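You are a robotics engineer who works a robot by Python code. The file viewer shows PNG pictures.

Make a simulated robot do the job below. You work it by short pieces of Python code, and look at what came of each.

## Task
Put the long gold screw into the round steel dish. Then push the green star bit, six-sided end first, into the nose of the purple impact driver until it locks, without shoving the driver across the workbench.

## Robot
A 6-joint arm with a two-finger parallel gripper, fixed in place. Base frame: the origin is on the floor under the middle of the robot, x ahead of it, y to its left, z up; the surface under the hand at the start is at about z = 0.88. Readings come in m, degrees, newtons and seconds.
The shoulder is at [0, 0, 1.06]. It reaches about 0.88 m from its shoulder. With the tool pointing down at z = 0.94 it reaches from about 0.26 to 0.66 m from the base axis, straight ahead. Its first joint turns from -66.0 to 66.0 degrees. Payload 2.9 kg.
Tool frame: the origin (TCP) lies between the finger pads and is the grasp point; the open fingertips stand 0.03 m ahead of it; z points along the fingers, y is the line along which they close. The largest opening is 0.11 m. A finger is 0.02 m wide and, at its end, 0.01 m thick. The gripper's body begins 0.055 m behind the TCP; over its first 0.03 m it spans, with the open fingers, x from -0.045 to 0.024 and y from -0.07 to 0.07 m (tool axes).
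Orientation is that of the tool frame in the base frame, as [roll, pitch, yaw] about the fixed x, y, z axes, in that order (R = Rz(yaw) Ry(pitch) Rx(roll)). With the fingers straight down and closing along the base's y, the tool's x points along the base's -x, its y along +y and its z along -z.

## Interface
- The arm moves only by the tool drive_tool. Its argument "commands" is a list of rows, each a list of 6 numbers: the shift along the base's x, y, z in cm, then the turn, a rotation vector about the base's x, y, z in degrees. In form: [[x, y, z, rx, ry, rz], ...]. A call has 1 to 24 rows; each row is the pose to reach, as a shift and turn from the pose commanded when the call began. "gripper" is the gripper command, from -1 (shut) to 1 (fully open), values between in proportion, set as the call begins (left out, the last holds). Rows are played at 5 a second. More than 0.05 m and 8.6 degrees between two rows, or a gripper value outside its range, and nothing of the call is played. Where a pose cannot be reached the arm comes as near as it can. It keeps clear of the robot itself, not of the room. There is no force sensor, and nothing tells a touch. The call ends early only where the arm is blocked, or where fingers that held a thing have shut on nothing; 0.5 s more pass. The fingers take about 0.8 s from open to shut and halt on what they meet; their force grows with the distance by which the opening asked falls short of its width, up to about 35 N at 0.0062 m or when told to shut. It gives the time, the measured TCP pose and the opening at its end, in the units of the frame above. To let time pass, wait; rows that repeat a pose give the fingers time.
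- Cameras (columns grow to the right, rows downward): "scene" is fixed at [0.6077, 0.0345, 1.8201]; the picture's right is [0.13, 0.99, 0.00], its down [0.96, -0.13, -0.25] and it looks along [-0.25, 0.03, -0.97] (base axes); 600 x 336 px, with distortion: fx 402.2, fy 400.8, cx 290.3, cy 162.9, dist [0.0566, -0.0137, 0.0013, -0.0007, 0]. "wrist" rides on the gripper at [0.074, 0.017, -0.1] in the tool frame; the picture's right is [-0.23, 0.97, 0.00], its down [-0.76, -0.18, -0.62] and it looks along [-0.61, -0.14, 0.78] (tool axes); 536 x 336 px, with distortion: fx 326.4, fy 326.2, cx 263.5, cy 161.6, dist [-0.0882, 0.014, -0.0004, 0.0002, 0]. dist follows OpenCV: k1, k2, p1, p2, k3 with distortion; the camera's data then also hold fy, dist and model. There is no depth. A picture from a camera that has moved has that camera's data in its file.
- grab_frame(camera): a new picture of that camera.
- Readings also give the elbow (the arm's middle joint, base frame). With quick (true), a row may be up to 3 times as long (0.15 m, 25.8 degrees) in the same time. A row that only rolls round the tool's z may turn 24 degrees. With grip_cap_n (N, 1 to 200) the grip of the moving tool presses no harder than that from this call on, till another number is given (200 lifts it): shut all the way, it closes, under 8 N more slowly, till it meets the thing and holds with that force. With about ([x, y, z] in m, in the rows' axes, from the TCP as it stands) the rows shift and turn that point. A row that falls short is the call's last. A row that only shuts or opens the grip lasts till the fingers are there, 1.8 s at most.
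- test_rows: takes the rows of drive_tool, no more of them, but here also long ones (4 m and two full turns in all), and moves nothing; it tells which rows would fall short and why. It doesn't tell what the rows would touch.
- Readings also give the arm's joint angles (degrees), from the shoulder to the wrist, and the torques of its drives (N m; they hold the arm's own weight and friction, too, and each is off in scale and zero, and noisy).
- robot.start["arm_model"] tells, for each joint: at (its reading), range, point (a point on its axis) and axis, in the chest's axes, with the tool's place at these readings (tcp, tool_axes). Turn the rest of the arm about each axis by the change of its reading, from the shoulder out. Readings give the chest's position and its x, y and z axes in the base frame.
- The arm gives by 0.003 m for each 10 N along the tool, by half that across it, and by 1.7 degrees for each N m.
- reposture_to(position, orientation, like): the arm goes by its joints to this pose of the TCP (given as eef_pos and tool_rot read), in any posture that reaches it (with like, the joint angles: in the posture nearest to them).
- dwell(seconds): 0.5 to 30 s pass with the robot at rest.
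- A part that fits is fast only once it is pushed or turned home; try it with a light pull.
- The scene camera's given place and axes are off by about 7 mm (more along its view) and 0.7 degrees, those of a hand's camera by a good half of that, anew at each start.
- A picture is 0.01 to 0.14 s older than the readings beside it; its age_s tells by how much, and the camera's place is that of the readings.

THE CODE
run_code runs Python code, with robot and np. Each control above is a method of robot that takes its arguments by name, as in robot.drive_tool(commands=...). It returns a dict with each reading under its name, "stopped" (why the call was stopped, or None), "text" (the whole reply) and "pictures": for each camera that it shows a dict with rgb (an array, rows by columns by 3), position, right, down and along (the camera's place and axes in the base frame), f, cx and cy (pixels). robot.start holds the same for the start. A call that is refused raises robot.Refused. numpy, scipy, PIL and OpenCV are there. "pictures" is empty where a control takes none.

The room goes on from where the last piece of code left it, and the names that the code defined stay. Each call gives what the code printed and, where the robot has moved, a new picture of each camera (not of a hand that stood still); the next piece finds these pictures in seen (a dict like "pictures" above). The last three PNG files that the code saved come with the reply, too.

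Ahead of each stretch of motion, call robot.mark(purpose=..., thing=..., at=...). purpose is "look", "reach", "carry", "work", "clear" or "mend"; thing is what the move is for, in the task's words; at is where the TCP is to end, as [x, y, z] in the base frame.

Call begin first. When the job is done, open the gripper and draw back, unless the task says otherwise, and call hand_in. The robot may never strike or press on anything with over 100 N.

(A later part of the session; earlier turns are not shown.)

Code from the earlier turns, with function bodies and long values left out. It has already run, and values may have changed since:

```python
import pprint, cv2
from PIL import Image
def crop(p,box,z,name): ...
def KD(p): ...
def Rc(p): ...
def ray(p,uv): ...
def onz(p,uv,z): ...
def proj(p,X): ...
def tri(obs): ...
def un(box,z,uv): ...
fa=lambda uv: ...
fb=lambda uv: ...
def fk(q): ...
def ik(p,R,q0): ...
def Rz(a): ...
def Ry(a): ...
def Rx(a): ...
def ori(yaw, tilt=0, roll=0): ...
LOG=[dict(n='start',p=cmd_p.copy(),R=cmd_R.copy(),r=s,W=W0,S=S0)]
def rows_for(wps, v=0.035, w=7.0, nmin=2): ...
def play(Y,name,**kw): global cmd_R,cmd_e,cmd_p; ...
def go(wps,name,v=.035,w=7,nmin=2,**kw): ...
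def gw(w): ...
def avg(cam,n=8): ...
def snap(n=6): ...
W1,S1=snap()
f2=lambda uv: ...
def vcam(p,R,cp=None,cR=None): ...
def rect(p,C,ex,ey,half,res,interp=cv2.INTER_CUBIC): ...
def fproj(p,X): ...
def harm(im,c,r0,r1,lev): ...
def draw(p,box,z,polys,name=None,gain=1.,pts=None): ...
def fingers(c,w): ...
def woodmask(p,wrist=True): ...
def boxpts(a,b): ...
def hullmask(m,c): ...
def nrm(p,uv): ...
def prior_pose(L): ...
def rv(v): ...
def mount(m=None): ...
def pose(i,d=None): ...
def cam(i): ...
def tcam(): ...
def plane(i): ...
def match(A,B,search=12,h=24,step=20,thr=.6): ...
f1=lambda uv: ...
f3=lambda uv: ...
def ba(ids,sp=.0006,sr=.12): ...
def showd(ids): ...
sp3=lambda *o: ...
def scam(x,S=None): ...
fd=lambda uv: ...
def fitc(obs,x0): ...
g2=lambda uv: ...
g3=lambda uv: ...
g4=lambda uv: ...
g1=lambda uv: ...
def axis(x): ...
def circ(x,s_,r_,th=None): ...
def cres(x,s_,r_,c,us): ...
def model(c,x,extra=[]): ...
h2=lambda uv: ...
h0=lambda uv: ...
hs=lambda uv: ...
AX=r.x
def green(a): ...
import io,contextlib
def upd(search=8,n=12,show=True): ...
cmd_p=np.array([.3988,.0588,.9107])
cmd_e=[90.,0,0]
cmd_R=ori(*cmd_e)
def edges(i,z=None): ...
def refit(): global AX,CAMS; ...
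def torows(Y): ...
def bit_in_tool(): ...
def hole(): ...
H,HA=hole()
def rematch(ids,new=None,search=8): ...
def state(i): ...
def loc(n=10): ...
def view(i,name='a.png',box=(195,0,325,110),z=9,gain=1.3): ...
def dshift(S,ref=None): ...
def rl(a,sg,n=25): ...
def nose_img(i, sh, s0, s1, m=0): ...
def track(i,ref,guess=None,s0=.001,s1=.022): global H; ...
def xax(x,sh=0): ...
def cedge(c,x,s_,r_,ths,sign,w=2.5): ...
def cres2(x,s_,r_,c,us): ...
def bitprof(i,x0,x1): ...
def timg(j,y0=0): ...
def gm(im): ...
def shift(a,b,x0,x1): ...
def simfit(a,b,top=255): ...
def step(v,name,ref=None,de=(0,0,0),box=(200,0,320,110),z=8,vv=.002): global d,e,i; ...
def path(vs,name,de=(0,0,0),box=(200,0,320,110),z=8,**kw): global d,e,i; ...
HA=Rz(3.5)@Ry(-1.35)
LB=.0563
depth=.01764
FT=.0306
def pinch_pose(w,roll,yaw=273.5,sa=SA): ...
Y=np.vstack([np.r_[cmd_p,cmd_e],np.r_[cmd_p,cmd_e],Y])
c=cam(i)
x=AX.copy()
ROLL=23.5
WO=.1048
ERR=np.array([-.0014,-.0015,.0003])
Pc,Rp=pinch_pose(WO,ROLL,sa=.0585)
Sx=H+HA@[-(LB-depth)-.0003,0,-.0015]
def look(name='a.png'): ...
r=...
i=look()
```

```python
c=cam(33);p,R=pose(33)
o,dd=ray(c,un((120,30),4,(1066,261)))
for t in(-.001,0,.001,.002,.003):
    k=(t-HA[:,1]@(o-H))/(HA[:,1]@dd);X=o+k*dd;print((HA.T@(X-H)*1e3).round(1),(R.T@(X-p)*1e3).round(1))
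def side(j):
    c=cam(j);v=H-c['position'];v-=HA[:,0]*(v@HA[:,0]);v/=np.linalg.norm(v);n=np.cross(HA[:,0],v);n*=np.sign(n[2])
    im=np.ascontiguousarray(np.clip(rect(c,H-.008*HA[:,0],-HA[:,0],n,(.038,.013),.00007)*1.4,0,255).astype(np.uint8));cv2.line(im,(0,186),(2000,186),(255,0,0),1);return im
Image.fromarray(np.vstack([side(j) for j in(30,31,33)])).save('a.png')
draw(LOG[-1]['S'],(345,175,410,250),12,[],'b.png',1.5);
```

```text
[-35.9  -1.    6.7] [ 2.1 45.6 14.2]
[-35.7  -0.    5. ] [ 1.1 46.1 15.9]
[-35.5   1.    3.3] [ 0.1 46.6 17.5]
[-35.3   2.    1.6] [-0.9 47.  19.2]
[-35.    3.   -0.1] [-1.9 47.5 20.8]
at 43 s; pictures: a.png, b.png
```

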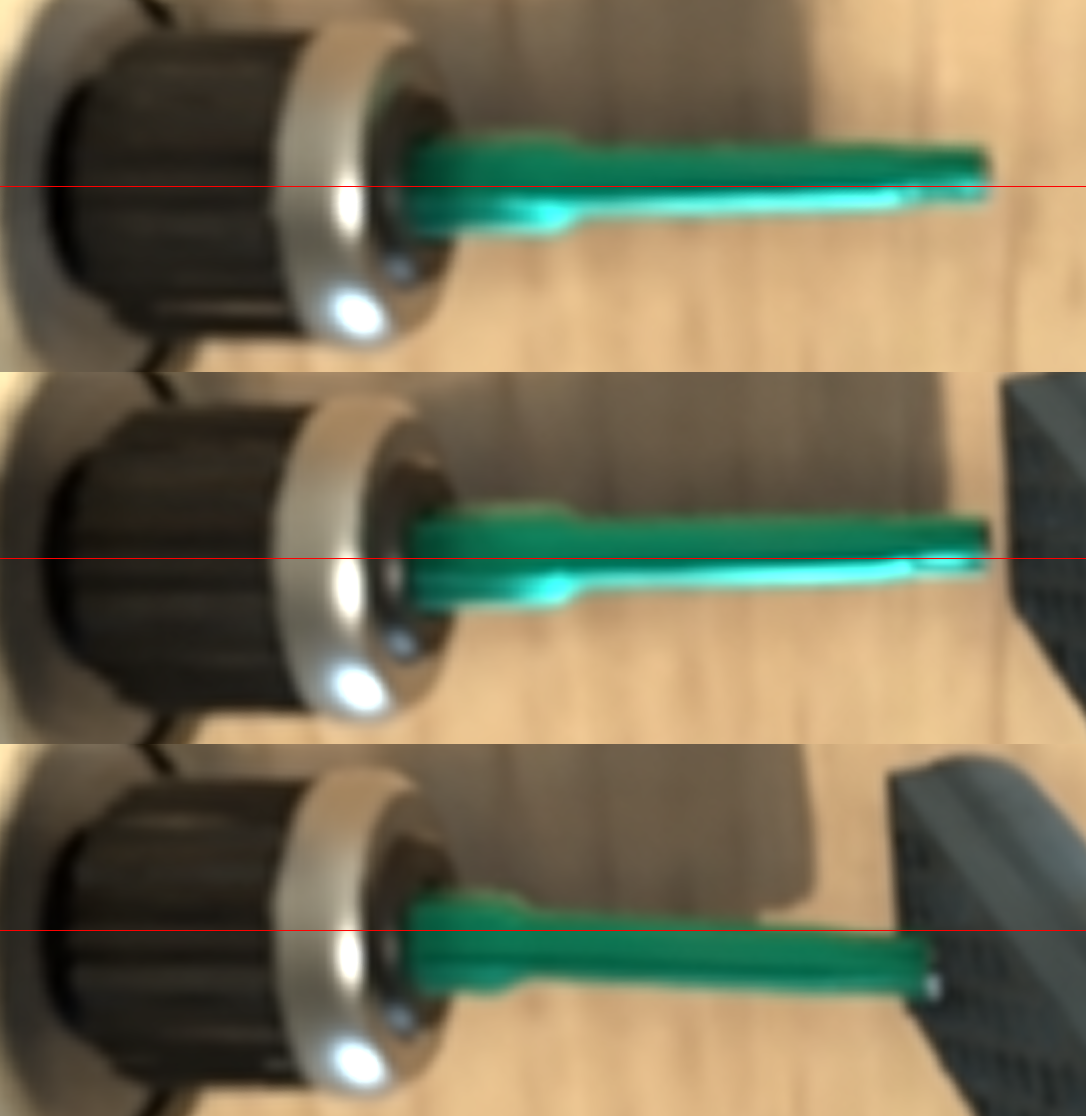

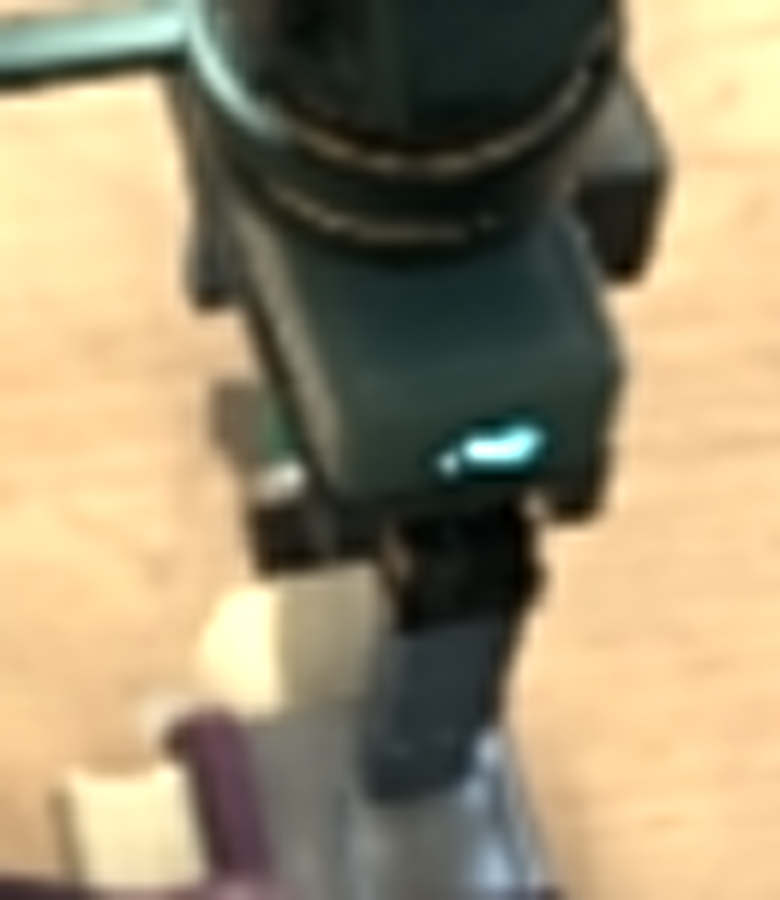

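```python
At=np.array([0,-.0473,FT]);rows=[]
for a in(1.2,2.3):
    en=np.array(cmd_e)+[0,0,a];rows.append(np.r_[cmd_p+cmd_R@At-ori(*en)@At+HA@[0,-.0003*a,.0002*a],en])
robot.mark(purpose='work',thing='green star bit',at=[float(v) for v in rows[-1][:3]])
r=play(rows,'straighten')
i=look()
Image.fromarray(np.vstack([side(j) for j in(31,33,i)])).save('b.png')
```

```text
straighten 2 rows; stopped: None | cmd [0.5252 0.2301 0.9398] [273.5   0.   25.8]
clock: 43.6
eef_pos: [0.5234, 0.2302, 0.9413]
tool_rot: [-153.3, -0.2, -86.4]
gripper_width: 0.0935
joint angles: [-28.9, 38.9, 0.0, 97.5, 11.8, 18.9, -71.0]
joint torques: [1.8, -10.94, -0.64, -3.97, 1.08, -0.44, -0.13]

34 straighten dev mm [-1.26 -0.68  0.95] [-0.04 -0.    0.04] vs cmd [-2.65 -0.09  3.57] [-0.14 -0.88  0.12]
tips [array([54.2,  0.9, 28.1]), array([-30.3,   0.6, -11.8])]
driver shift mm (ahead,left): rear, foot [[4.28, 0.81, 0.84], [0.85, -0.5, 0.98]]
at 44 s; pictures: scene, wrist, a.png, b.png
```

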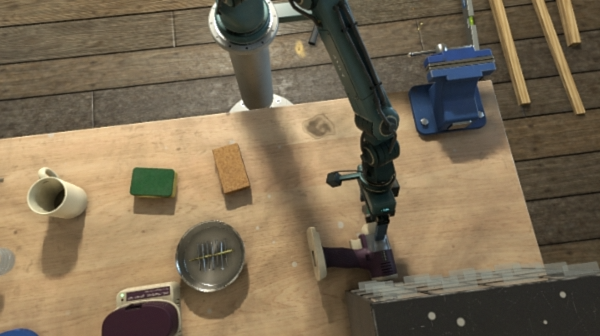

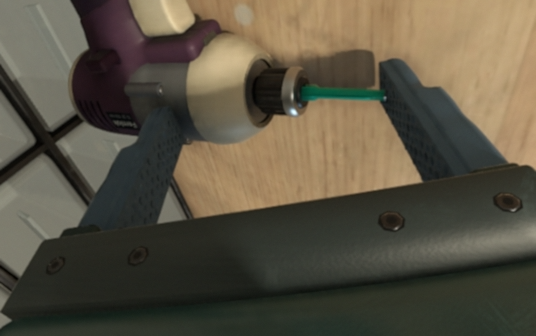

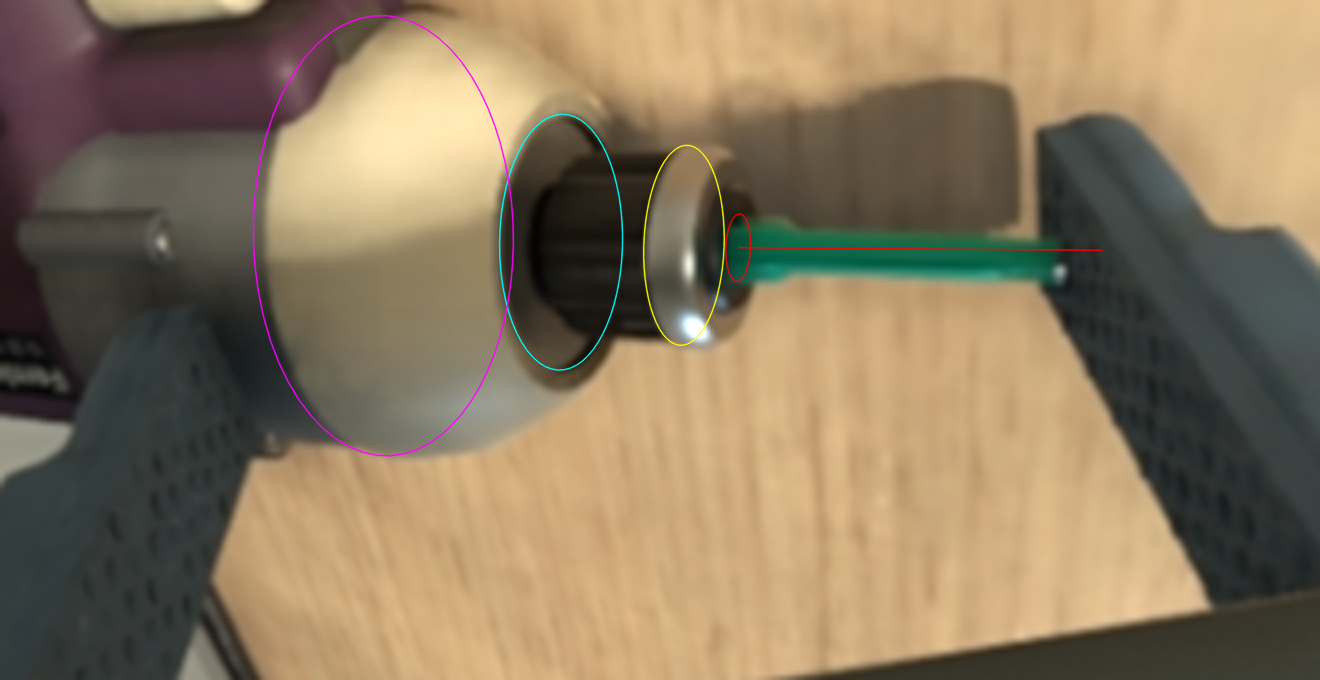

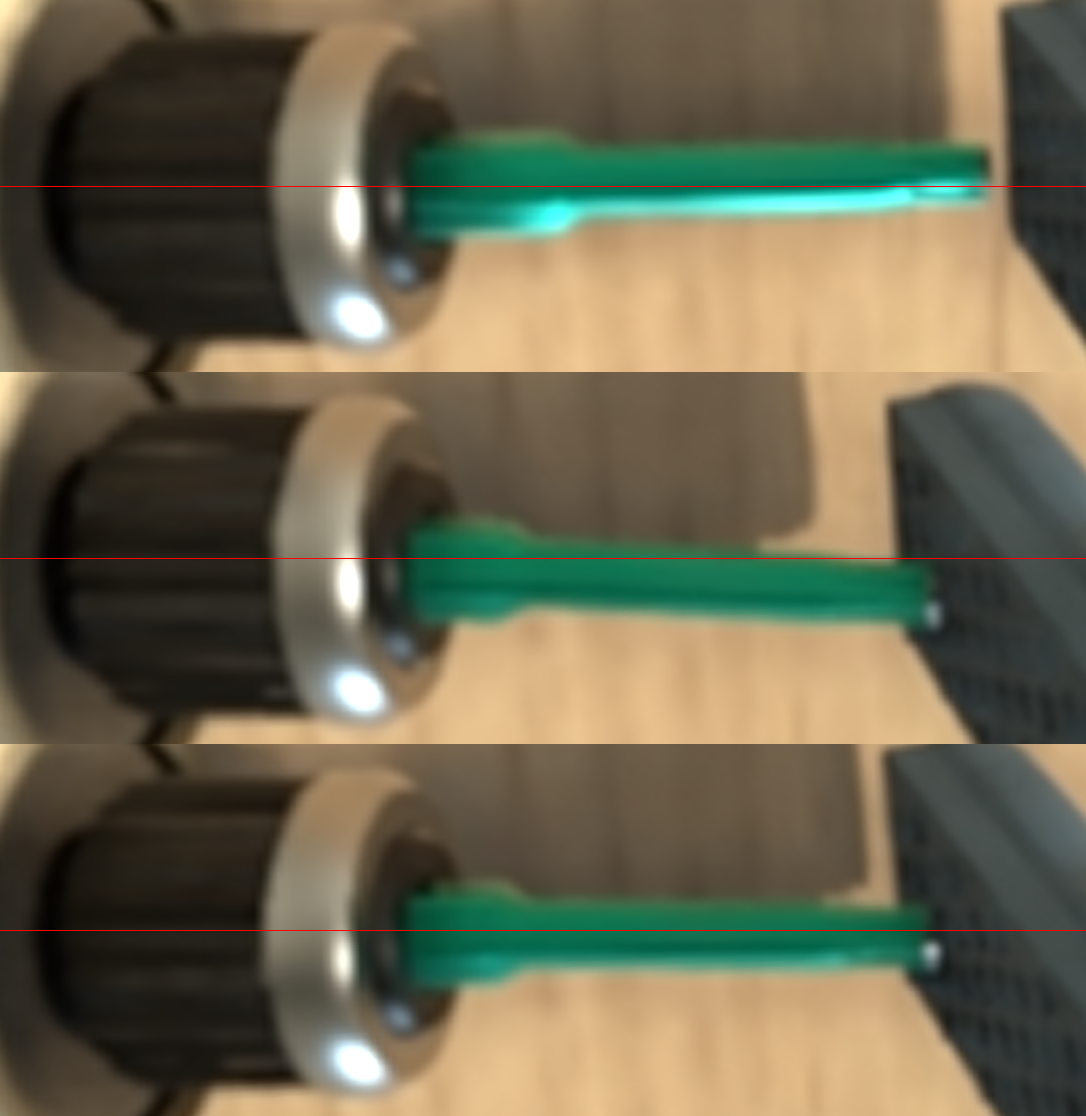

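```python
zt_=cmd_R[:,2]
rows=[np.r_[cmd_p+HA@np.array(v)*1e-3-zt_*k*1e-3,273.5,0,ro] for v,k,ro in[((-3.5,0,2.5),0,25.8),((-4,0,5),4,25.5),((-4,0,5),12,24),((-4,0,5),17,22.5)]]
robot.mark(purpose='clear',thing='green star bit',at=[float(v) for v in rows[-1][:3]])
r=play(rows,'lift off',gripper=gw(.102))
i=look()
Image.fromarray(np.vstack([side(j) for j in(30,34,i)])).save('b.png')
```

```text
lift off 4 rows; stopped: None | cmd [0.5138 0.2294 0.96  ] [273.5   0.   22.5]
clock: 44.8
eef_pos: [0.5144, 0.2291, 0.9596]
tool_rot: [-157.5, -0.3, -86.4]
gripper_width: 0.1015
joint angles: [-28.5, 36.9, 0.0, 96.1, 10.6, 26.1, -71.5]
joint torques: [0.34, -14.48, -0.59, -4.27, 0.47, -0.39, -0.01]

35 lift off dev mm [-1.41 -0.93 -0.65] [ 0.13 -0.06  0.05] vs cmd [-1.04 -1.42 -0.97] [-0.11 -0.07  0.1 ]
tips [array([47.7, -0.5, 41.5]), array([-47. ,  -0.8,   4.8])]
driver shift mm (ahead,left): rear, foot [[4.79, 0.13, 0.79], [0.83, -0.7, 0.99]]
at 45 s; pictures: scene, wrist, a.png, b.png
```

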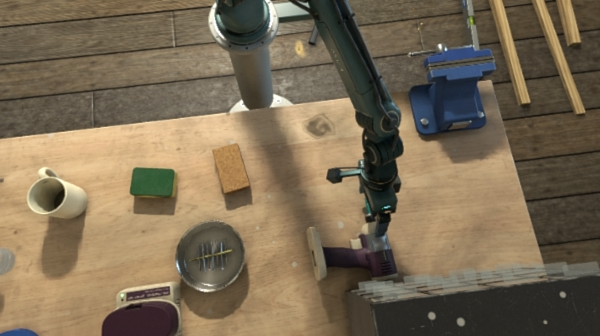

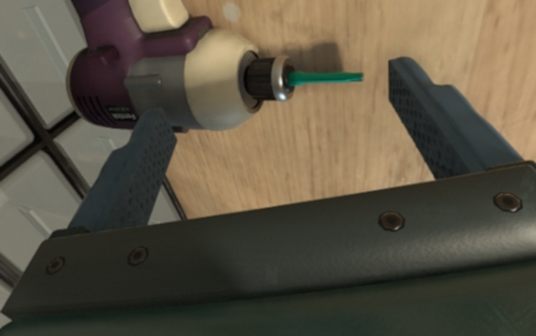

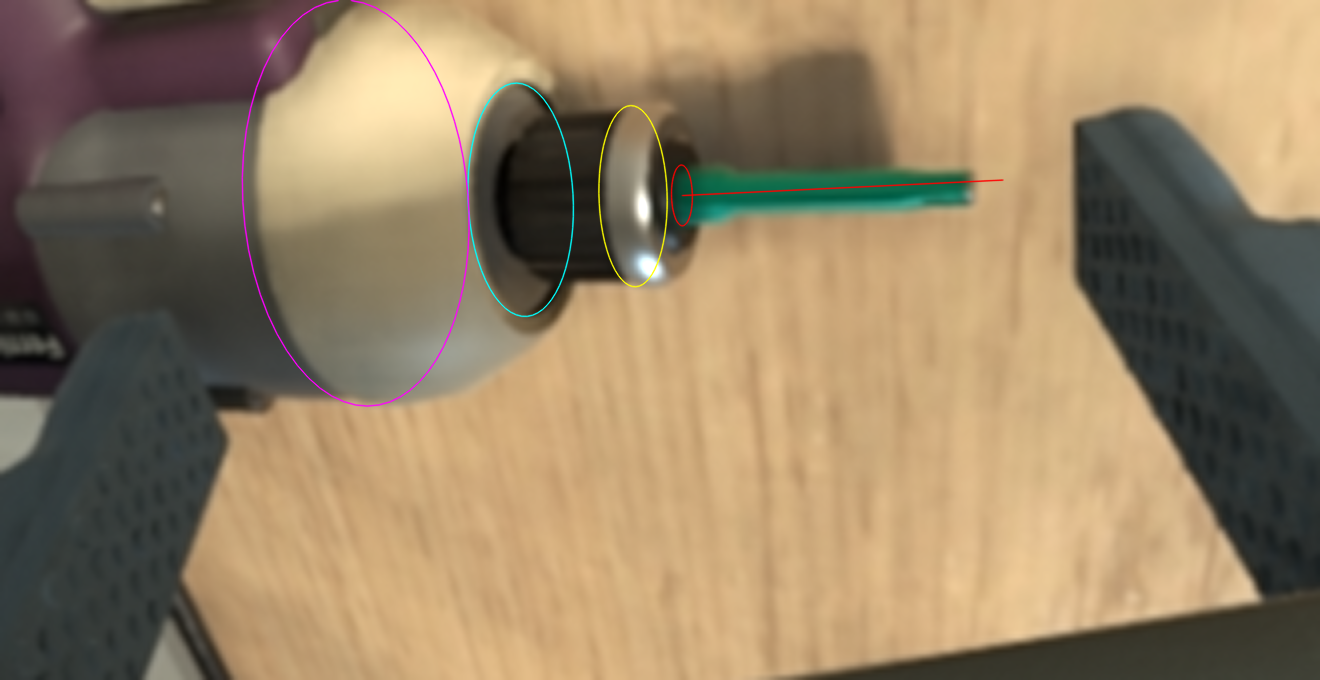

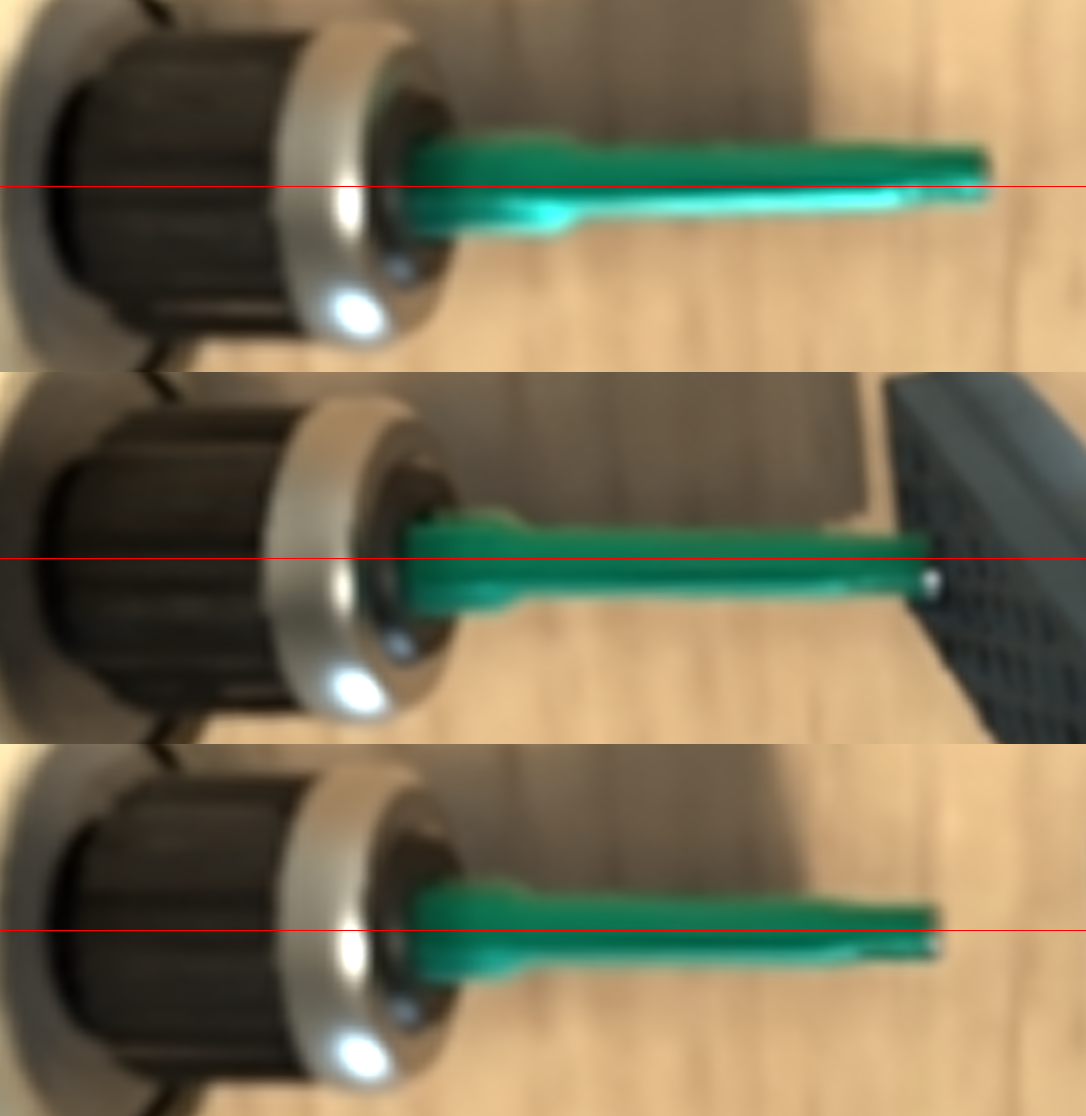

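```python
Pg=np.array([.5018,.2280,.9312])
robot.mark(purpose='reach',thing='green star bit',at=[float(v) for v in Pg])
Y=rows_for([((.505,.2285,.962),(310,0,12)),(Pg+[0,0,.022],(357,1,1)),(Pg,(363.6,1.2,0))],v=.012,w=8)
ok=True
for y in Y:
    R=ori(*y[3:]);print(y[3:].round(),[(HA.T@(y[:3]+R@[0,sg*.0135,FT]-H)*1e3).round() for sg in(-1,1)])
t=robot.test_rows(commands=torows(Y))['text'];print(t);assert 'would fall short' not in t
r=play(Y,'regrip pose',gripper=gw(.027))
i,e,d=loc();e,d=track(i,29);view(i,box=(200,0,350,150),z=7);dshift(LOG[-1]['S'])
```

```text
[277.   0.  21.] [array([12.,  2., 29.]), array([-13.,   1.,  20.])]
[285.   0.  19.] [array([ 9.,  5., 29.]), array([-16.,   0.,  21.])]
[292.   0.  17.] [array([ 5.,  8., 29.]), array([-20.,  -1.,  21.])]
[300.   0.  15.] [array([ 1., 10., 28.]), array([-22.,  -2.,  22.])]
[307.   0.  13.] [array([-2., 11., 28.]), array([-24.,  -3.,  22.])]
[315.   0.  11.] [array([-5., 13., 27.]), array([-25.,  -5.,  22.])]
[323.   0.   9.] [array([-8., 14., 26.]), array([-26.,  -6.,  22.])]
[330.   0.   7.] [array([-11.,  14.,  25.]), array([-26.,  -8.,  22.])]
[338.   0.   5.] [array([-14.,  15.,  23.]), array([-26., -10.,  21.])]
[346.   1.   3.] [array([-17.,  14.,  21.]), array([-25., -11.,  20.])]
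[353.   1.   2.] [array([-19.,  14.,  18.]), array([-24., -12.,  17.])]
[360.   1.   1.] [array([-21.,  14.,  10.]), array([-23., -13.,  10.])]
[363.   1.   0.] [array([-22.,  14.,  -2.]), array([-22., -13.,  -2.])]
[364.   1.  -0.] [array([-22.,  14.,  -6.]), array([-22., -13.,  -6.])]
every row is in reach
regrip pose 14 rows; stopped: None | cmd [0.5018 0.228  0.9312] [363.6   1.2  -0. ]
clock: 48.1
eef_pos: [0.5016, 0.2263, 0.9293]
tool_rot: [179.9, -1.3, 3.8]
gripper_width: 0.0421
joint angles: [-24.7, 45.2, 0.0, 82.3, 0.9, 51.5, -159.8]
joint torques: [-0.05, -15.32, -0.65, -4.35, 0.25, -0.05, 0.01]

441 matches 0.35
36 regrip pose dev mm [-0.68  0.32  1.33] [ 0.06 -0.02 -0.02] vs cmd [-1.05 -0.75 -0.32] [-0.07 -0.04  0.16]
tip in socket axes mm (in,left,up) [17.49 -0.45 -3.59] dir deg (left,up) [ 0.2  -0.02]
36 nose moved mm (in,left) [4.62 0.82] cc 0.923
tip in socket axes mm (in,left,up) [17.92 -0.41 -3.59] dir deg (left,up) [ 0.2  -0.02]
driver shift mm (ahead,left): rear, foot [[3.29, 0.83, 0.83], [0.93, -0.52, 0.98]]
at 49 s; pictures: scene, wrist, a.png
```

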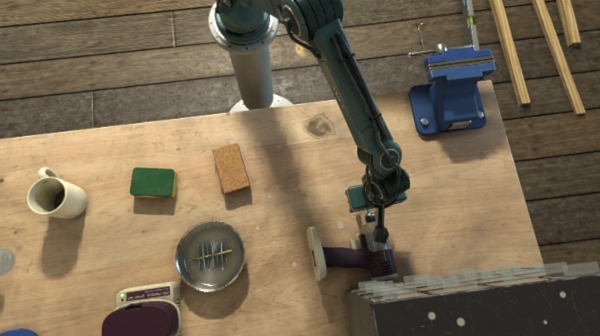

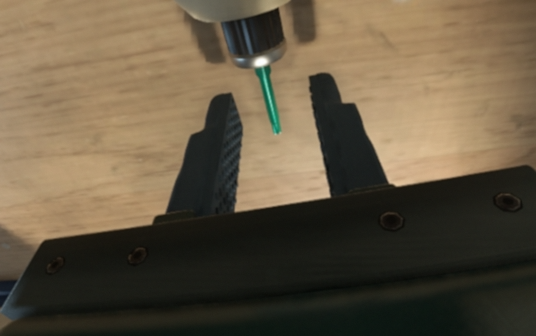

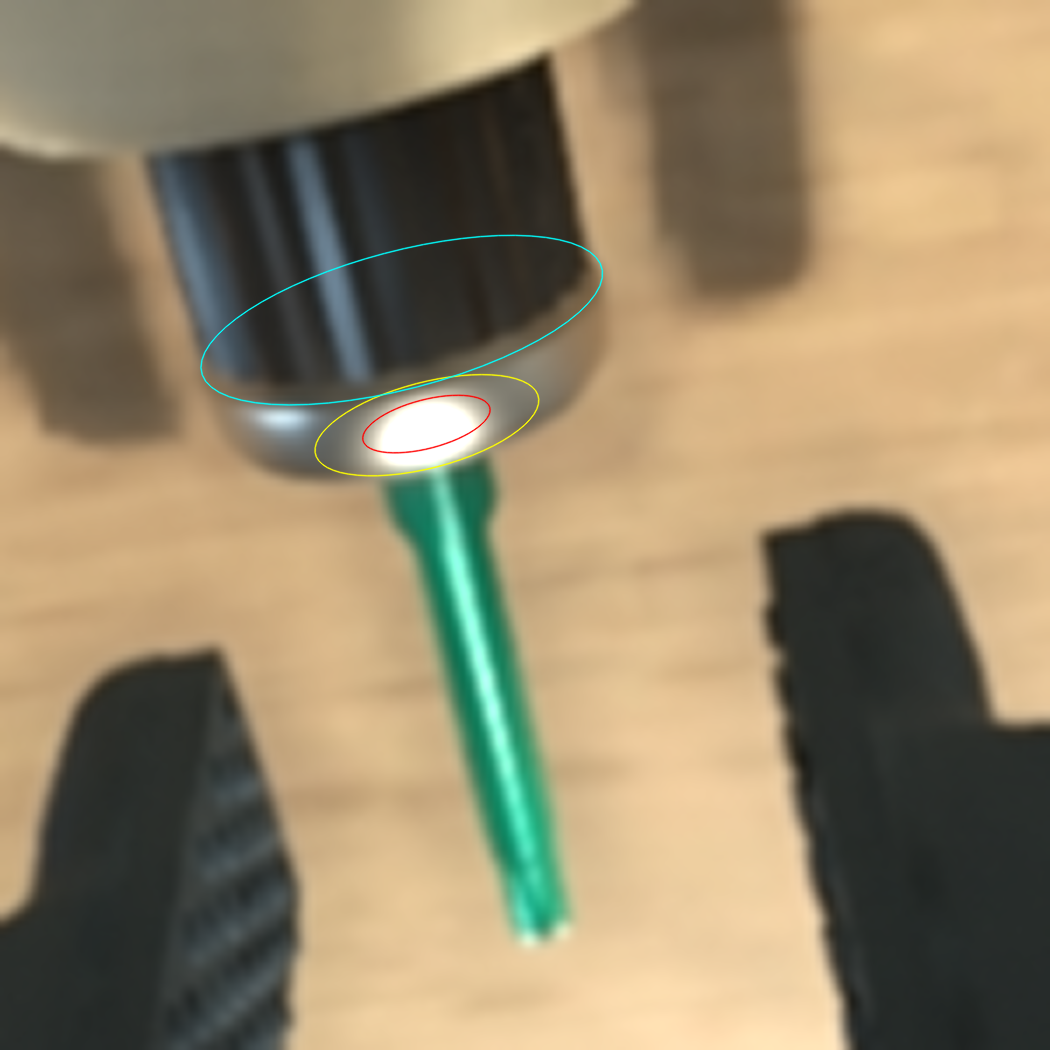

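```python
r=play([np.r_[cmd_p+HA@[0,.0003,0],cmd_e]],'grip shank',gripper=-1)
if r['gripper_width']>.0045:
    r=robot.dwell(seconds=.8);print(r['gripper_width']);LOG[-1]['r']=r
i,e,d=loc();e,d=track(i,36);iB=i;dshift(LOG[-1]['S'])
assert r['gripper_width']<.0048 and r['stopped'] is None
robot.mark(purpose='work',thing='green star bit',at=[float(v) for v in cmd_p+HA@[-.005,0,0]])
r=path([(-1,-.1,0),(-2.3,-.2,0),(-3.6,-.3,0),(-4.5,-.4,0),(-5,-.4,0)],'pull3')
Image.fromarray(np.hstack([draw(cam(j),(215,10,305,125),7,[],None,1.3) for j in(iB,i)])).save('b.png')
```

```text
grip shank 1 rows; stopped: None | cmd [0.5018 0.2283 0.9312] [363.6   1.2  -0. ]
clock: 50.4
eef_pos: [0.5013, 0.2264, 0.9297]
tool_rot: [179.9, -1.2, 3.6]
gripper_width: 0.0035
joint angles: [-24.8, 45.1, 0.0, 82.3, 0.9, 51.5, -159.5]
joint torques: [0.11, -15.76, -0.65, -4.21, 0.43, -0.18, -0.02]

573 matches 0.34
37 grip shank dev mm [-0.69 -0.37  0.93] [ 0.03 -0.04  0.02] vs cmd [-1.15 -1.02  0.19] [-0.05 -0.04 -0.02]
tip in socket axes mm (in,left,up) [17.82 -0.49 -3.08] dir deg (left,up) [ 0.02 -0.03]
37 nose moved mm (in,left) [4.49 0.2 ] cc 0.913
tip in socket axes mm (in,left,up) [17.93  0.14 -3.08] dir deg (left,up) [ 0.02 -0.03]
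driver shift mm (ahead,left): rear, foot [[3.24, 0.76, 0.84], [1.66, -0.56, 0.98]]
pull3 5 rows; stopped: None | cmd [0.4968 0.2276 0.9311] [363.6   1.2  -0. ]
clock: 51.6
eef_pos: [0.4976, 0.2268, 0.9309]
tool_rot: [179.8, -1.5, 3.6]
gripper_width: 0.0035
joint angles: [-25.0, 44.5, 0.0, 83.5, 1.1, 50.7, -159.6]
joint torques: [-1.14, -15.82, -0.67, -3.46, 0.12, 0.33, 0.08]

38 pull3 dev mm [-0.4  -0.25  0.26] [0.08 0.   0.03] vs cmd [ 0.2  -0.36  0.39] [-0.08 -0.27  0.12]
38 nose moved mm (in,left) [1.03 0.74] cc 0.996
tip in socket axes mm (in,left,up) [17.9  -0.07 -2.76] dir deg (left,up) [0.16 0.2 ]
driver shift mm (ahead,left): rear, foot [[0.61, -0.22, 0.97], [-0.94, -0.35, 0.99]]
at 52 s; pictures: scene, wrist, a.png, b.png
```

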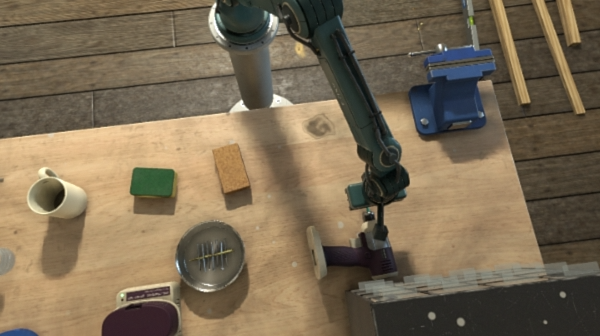

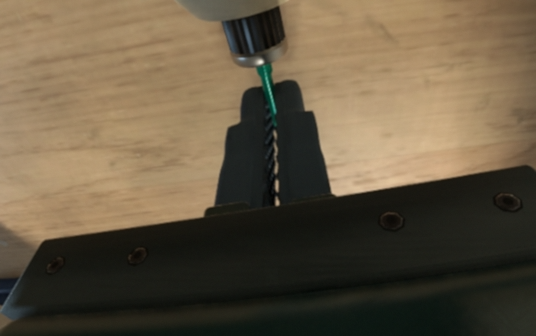

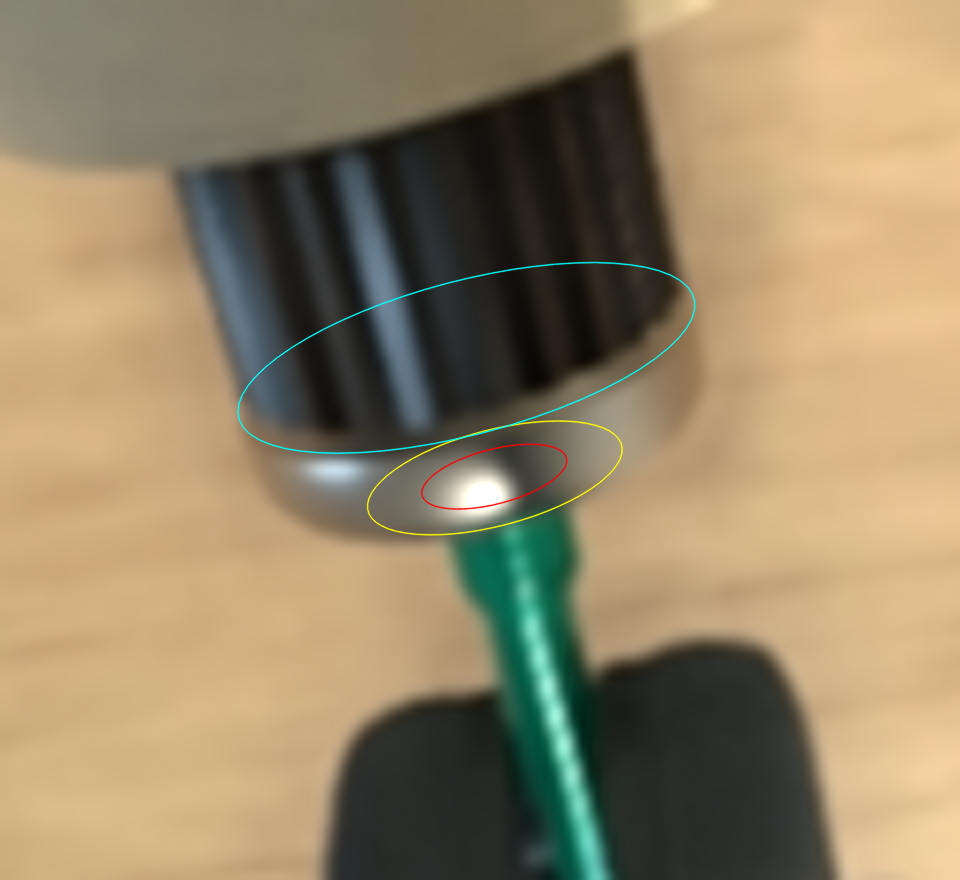

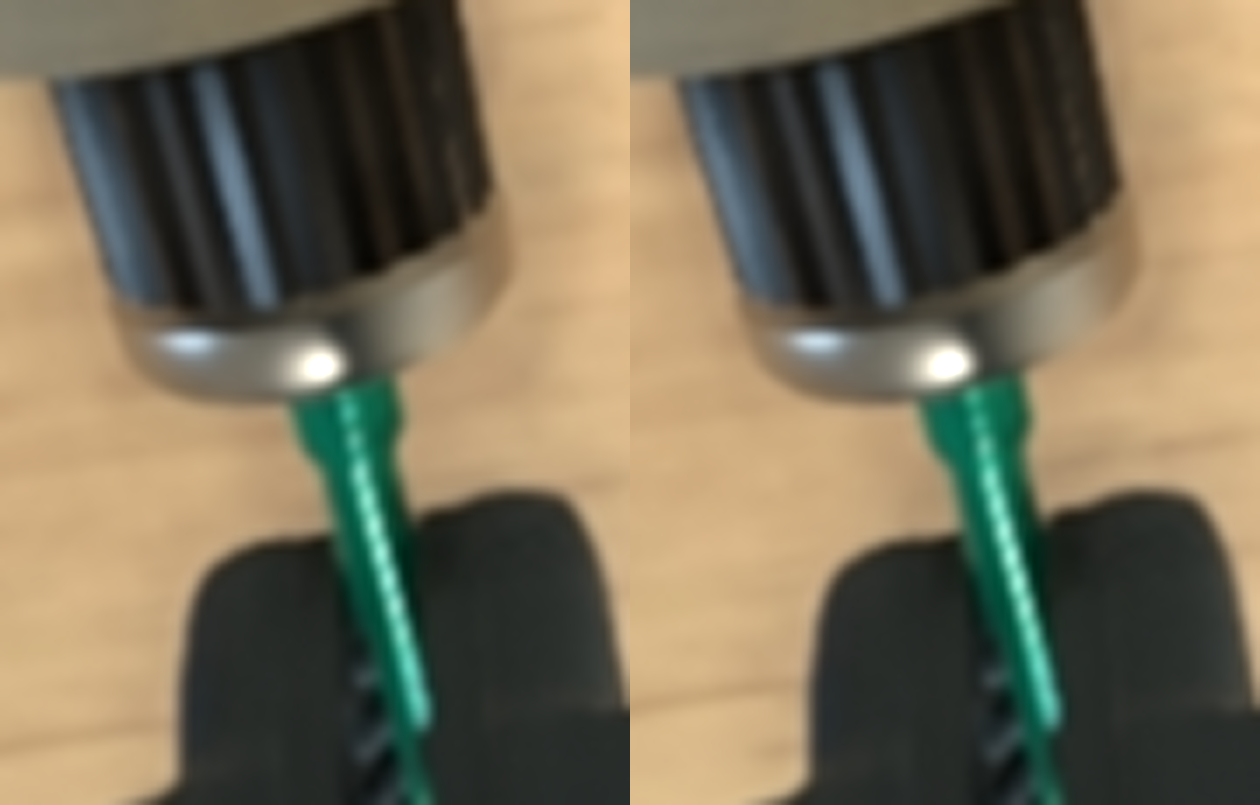

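```python
Pe=np.array([.43,.215,1.06])
robot.mark(purpose='clear',thing='green star bit',at=[float(v) for v in Pe])
Y=rows_for([(cmd_p+[-.012,-.001,.035],cmd_e),(Pe,(360,0,0))],v=.03)
Y=np.vstack([np.r_[cmd_p,cmd_e],Y])
r=play(Y[:1],'let go',gripper=1,grip_cap_n=200)
assert r['gripper_width']>.02
r=play(Y[1:],'draw back')
Wf,Sf=snap()
Image.fromarray(np.vstack([draw(S,(160,150,420,305),4,[]) for S in(S1,Sf)])).save('a.png')
crop(Sf,(0,0,600,336),2,'b.png');dshift(Sf,S1)
```

```text
let go 1 rows; stopped: None | cmd [0.4968 0.2276 0.9311] [363.6   1.2  -0. ]
clock: 52.8
eef_pos: [0.4953, 0.2268, 0.9302]
tool_rot: [179.8, -1.2, 3.6]
gripper_width: 0.1099
joint angles: [-25.0, 44.4, 0.0, 83.8, 1.0, 50.6, -159.4]
joint torques: [0.38, -15.73, -0.59, -4.49, 0.27, -0.03, 0.0]

draw back 6 rows; stopped: None | cmd [0.43  0.215 1.06 ] [360.   0.   0.]
clock: 54.4
eef_pos: [0.427, 0.2144, 1.061]
tool_rot: [-179.9, -0.3, 0.0]
gripper_width: 0.1099
joint angles: [-26.7, 25.7, 0.0, 91.4, 0.0, 62.6, -153.3]
joint torques: [0.48, -11.76, -0.61, -4.93, 0.25, 0.0, 0.05]

driver shift mm (ahead,left): rear, foot [[0.2, -0.91, 0.97], [-0.42, -0.41, 0.94]]
at 54 s; pictures: scene, wrist, a.png, b.png
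```

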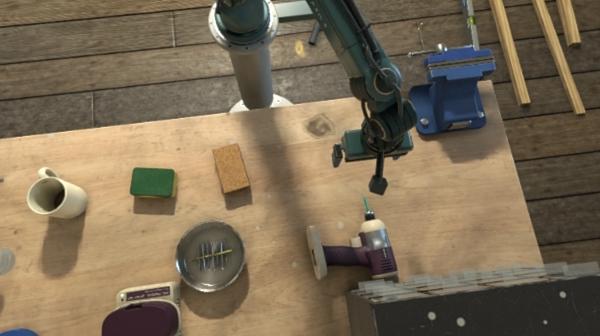

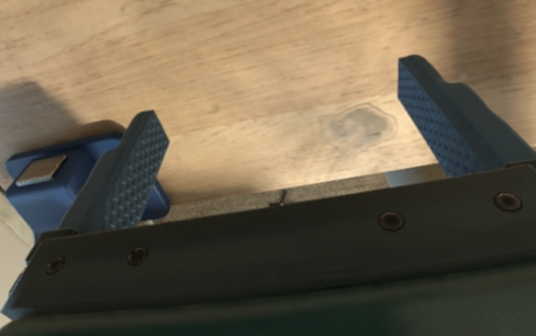

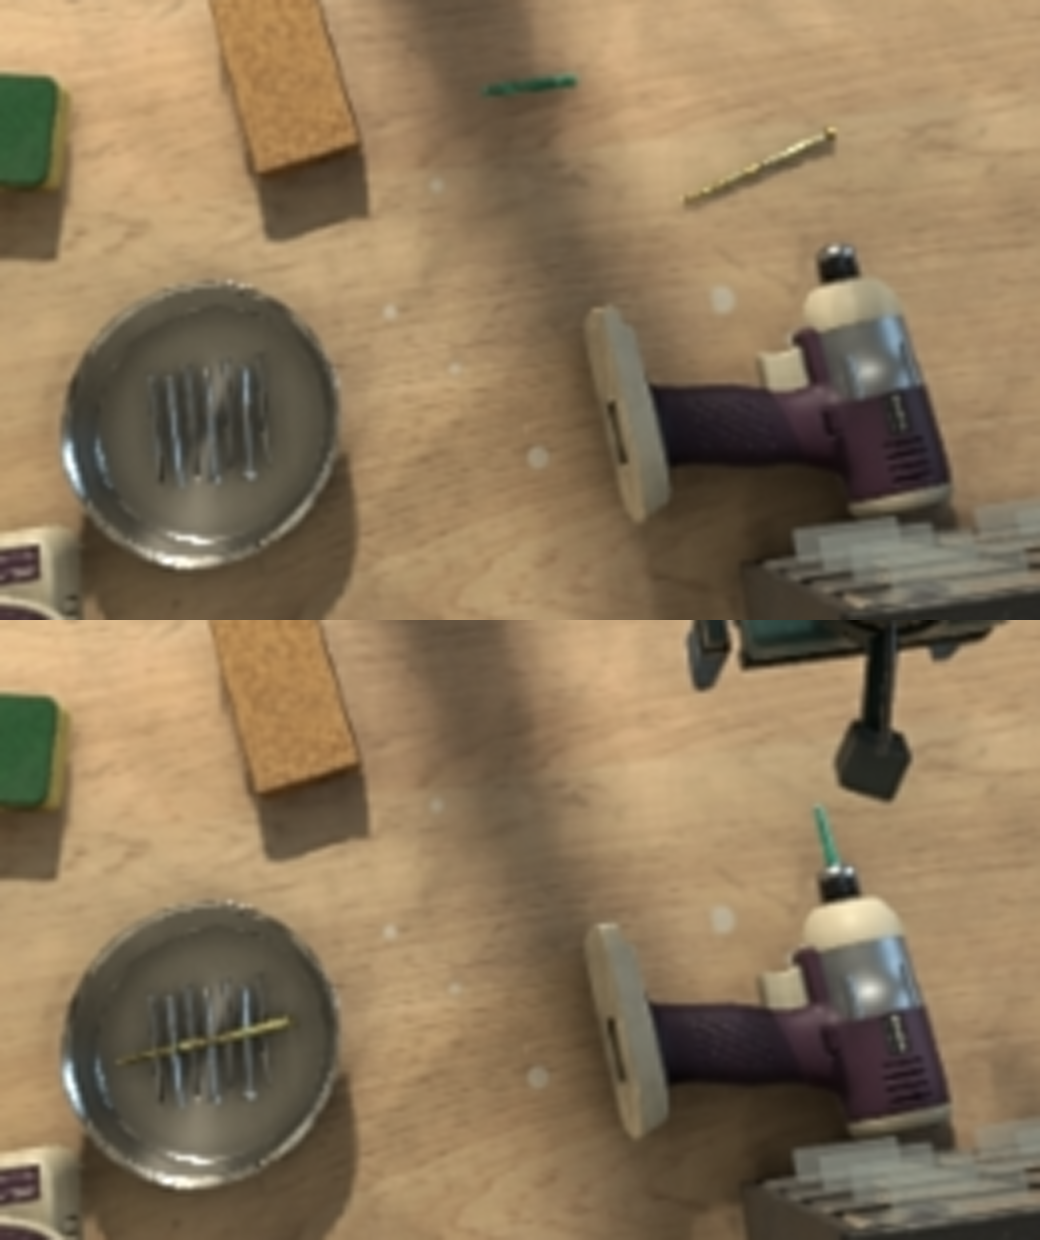

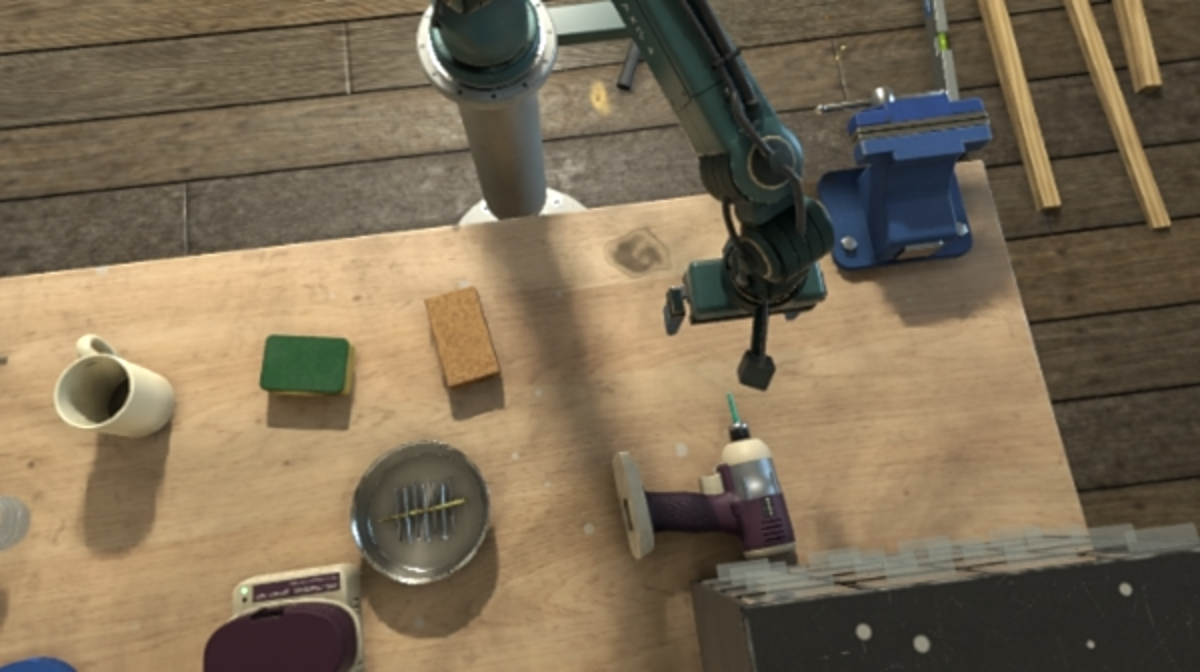

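Request:
hand_in()

```text
Handed in.
```

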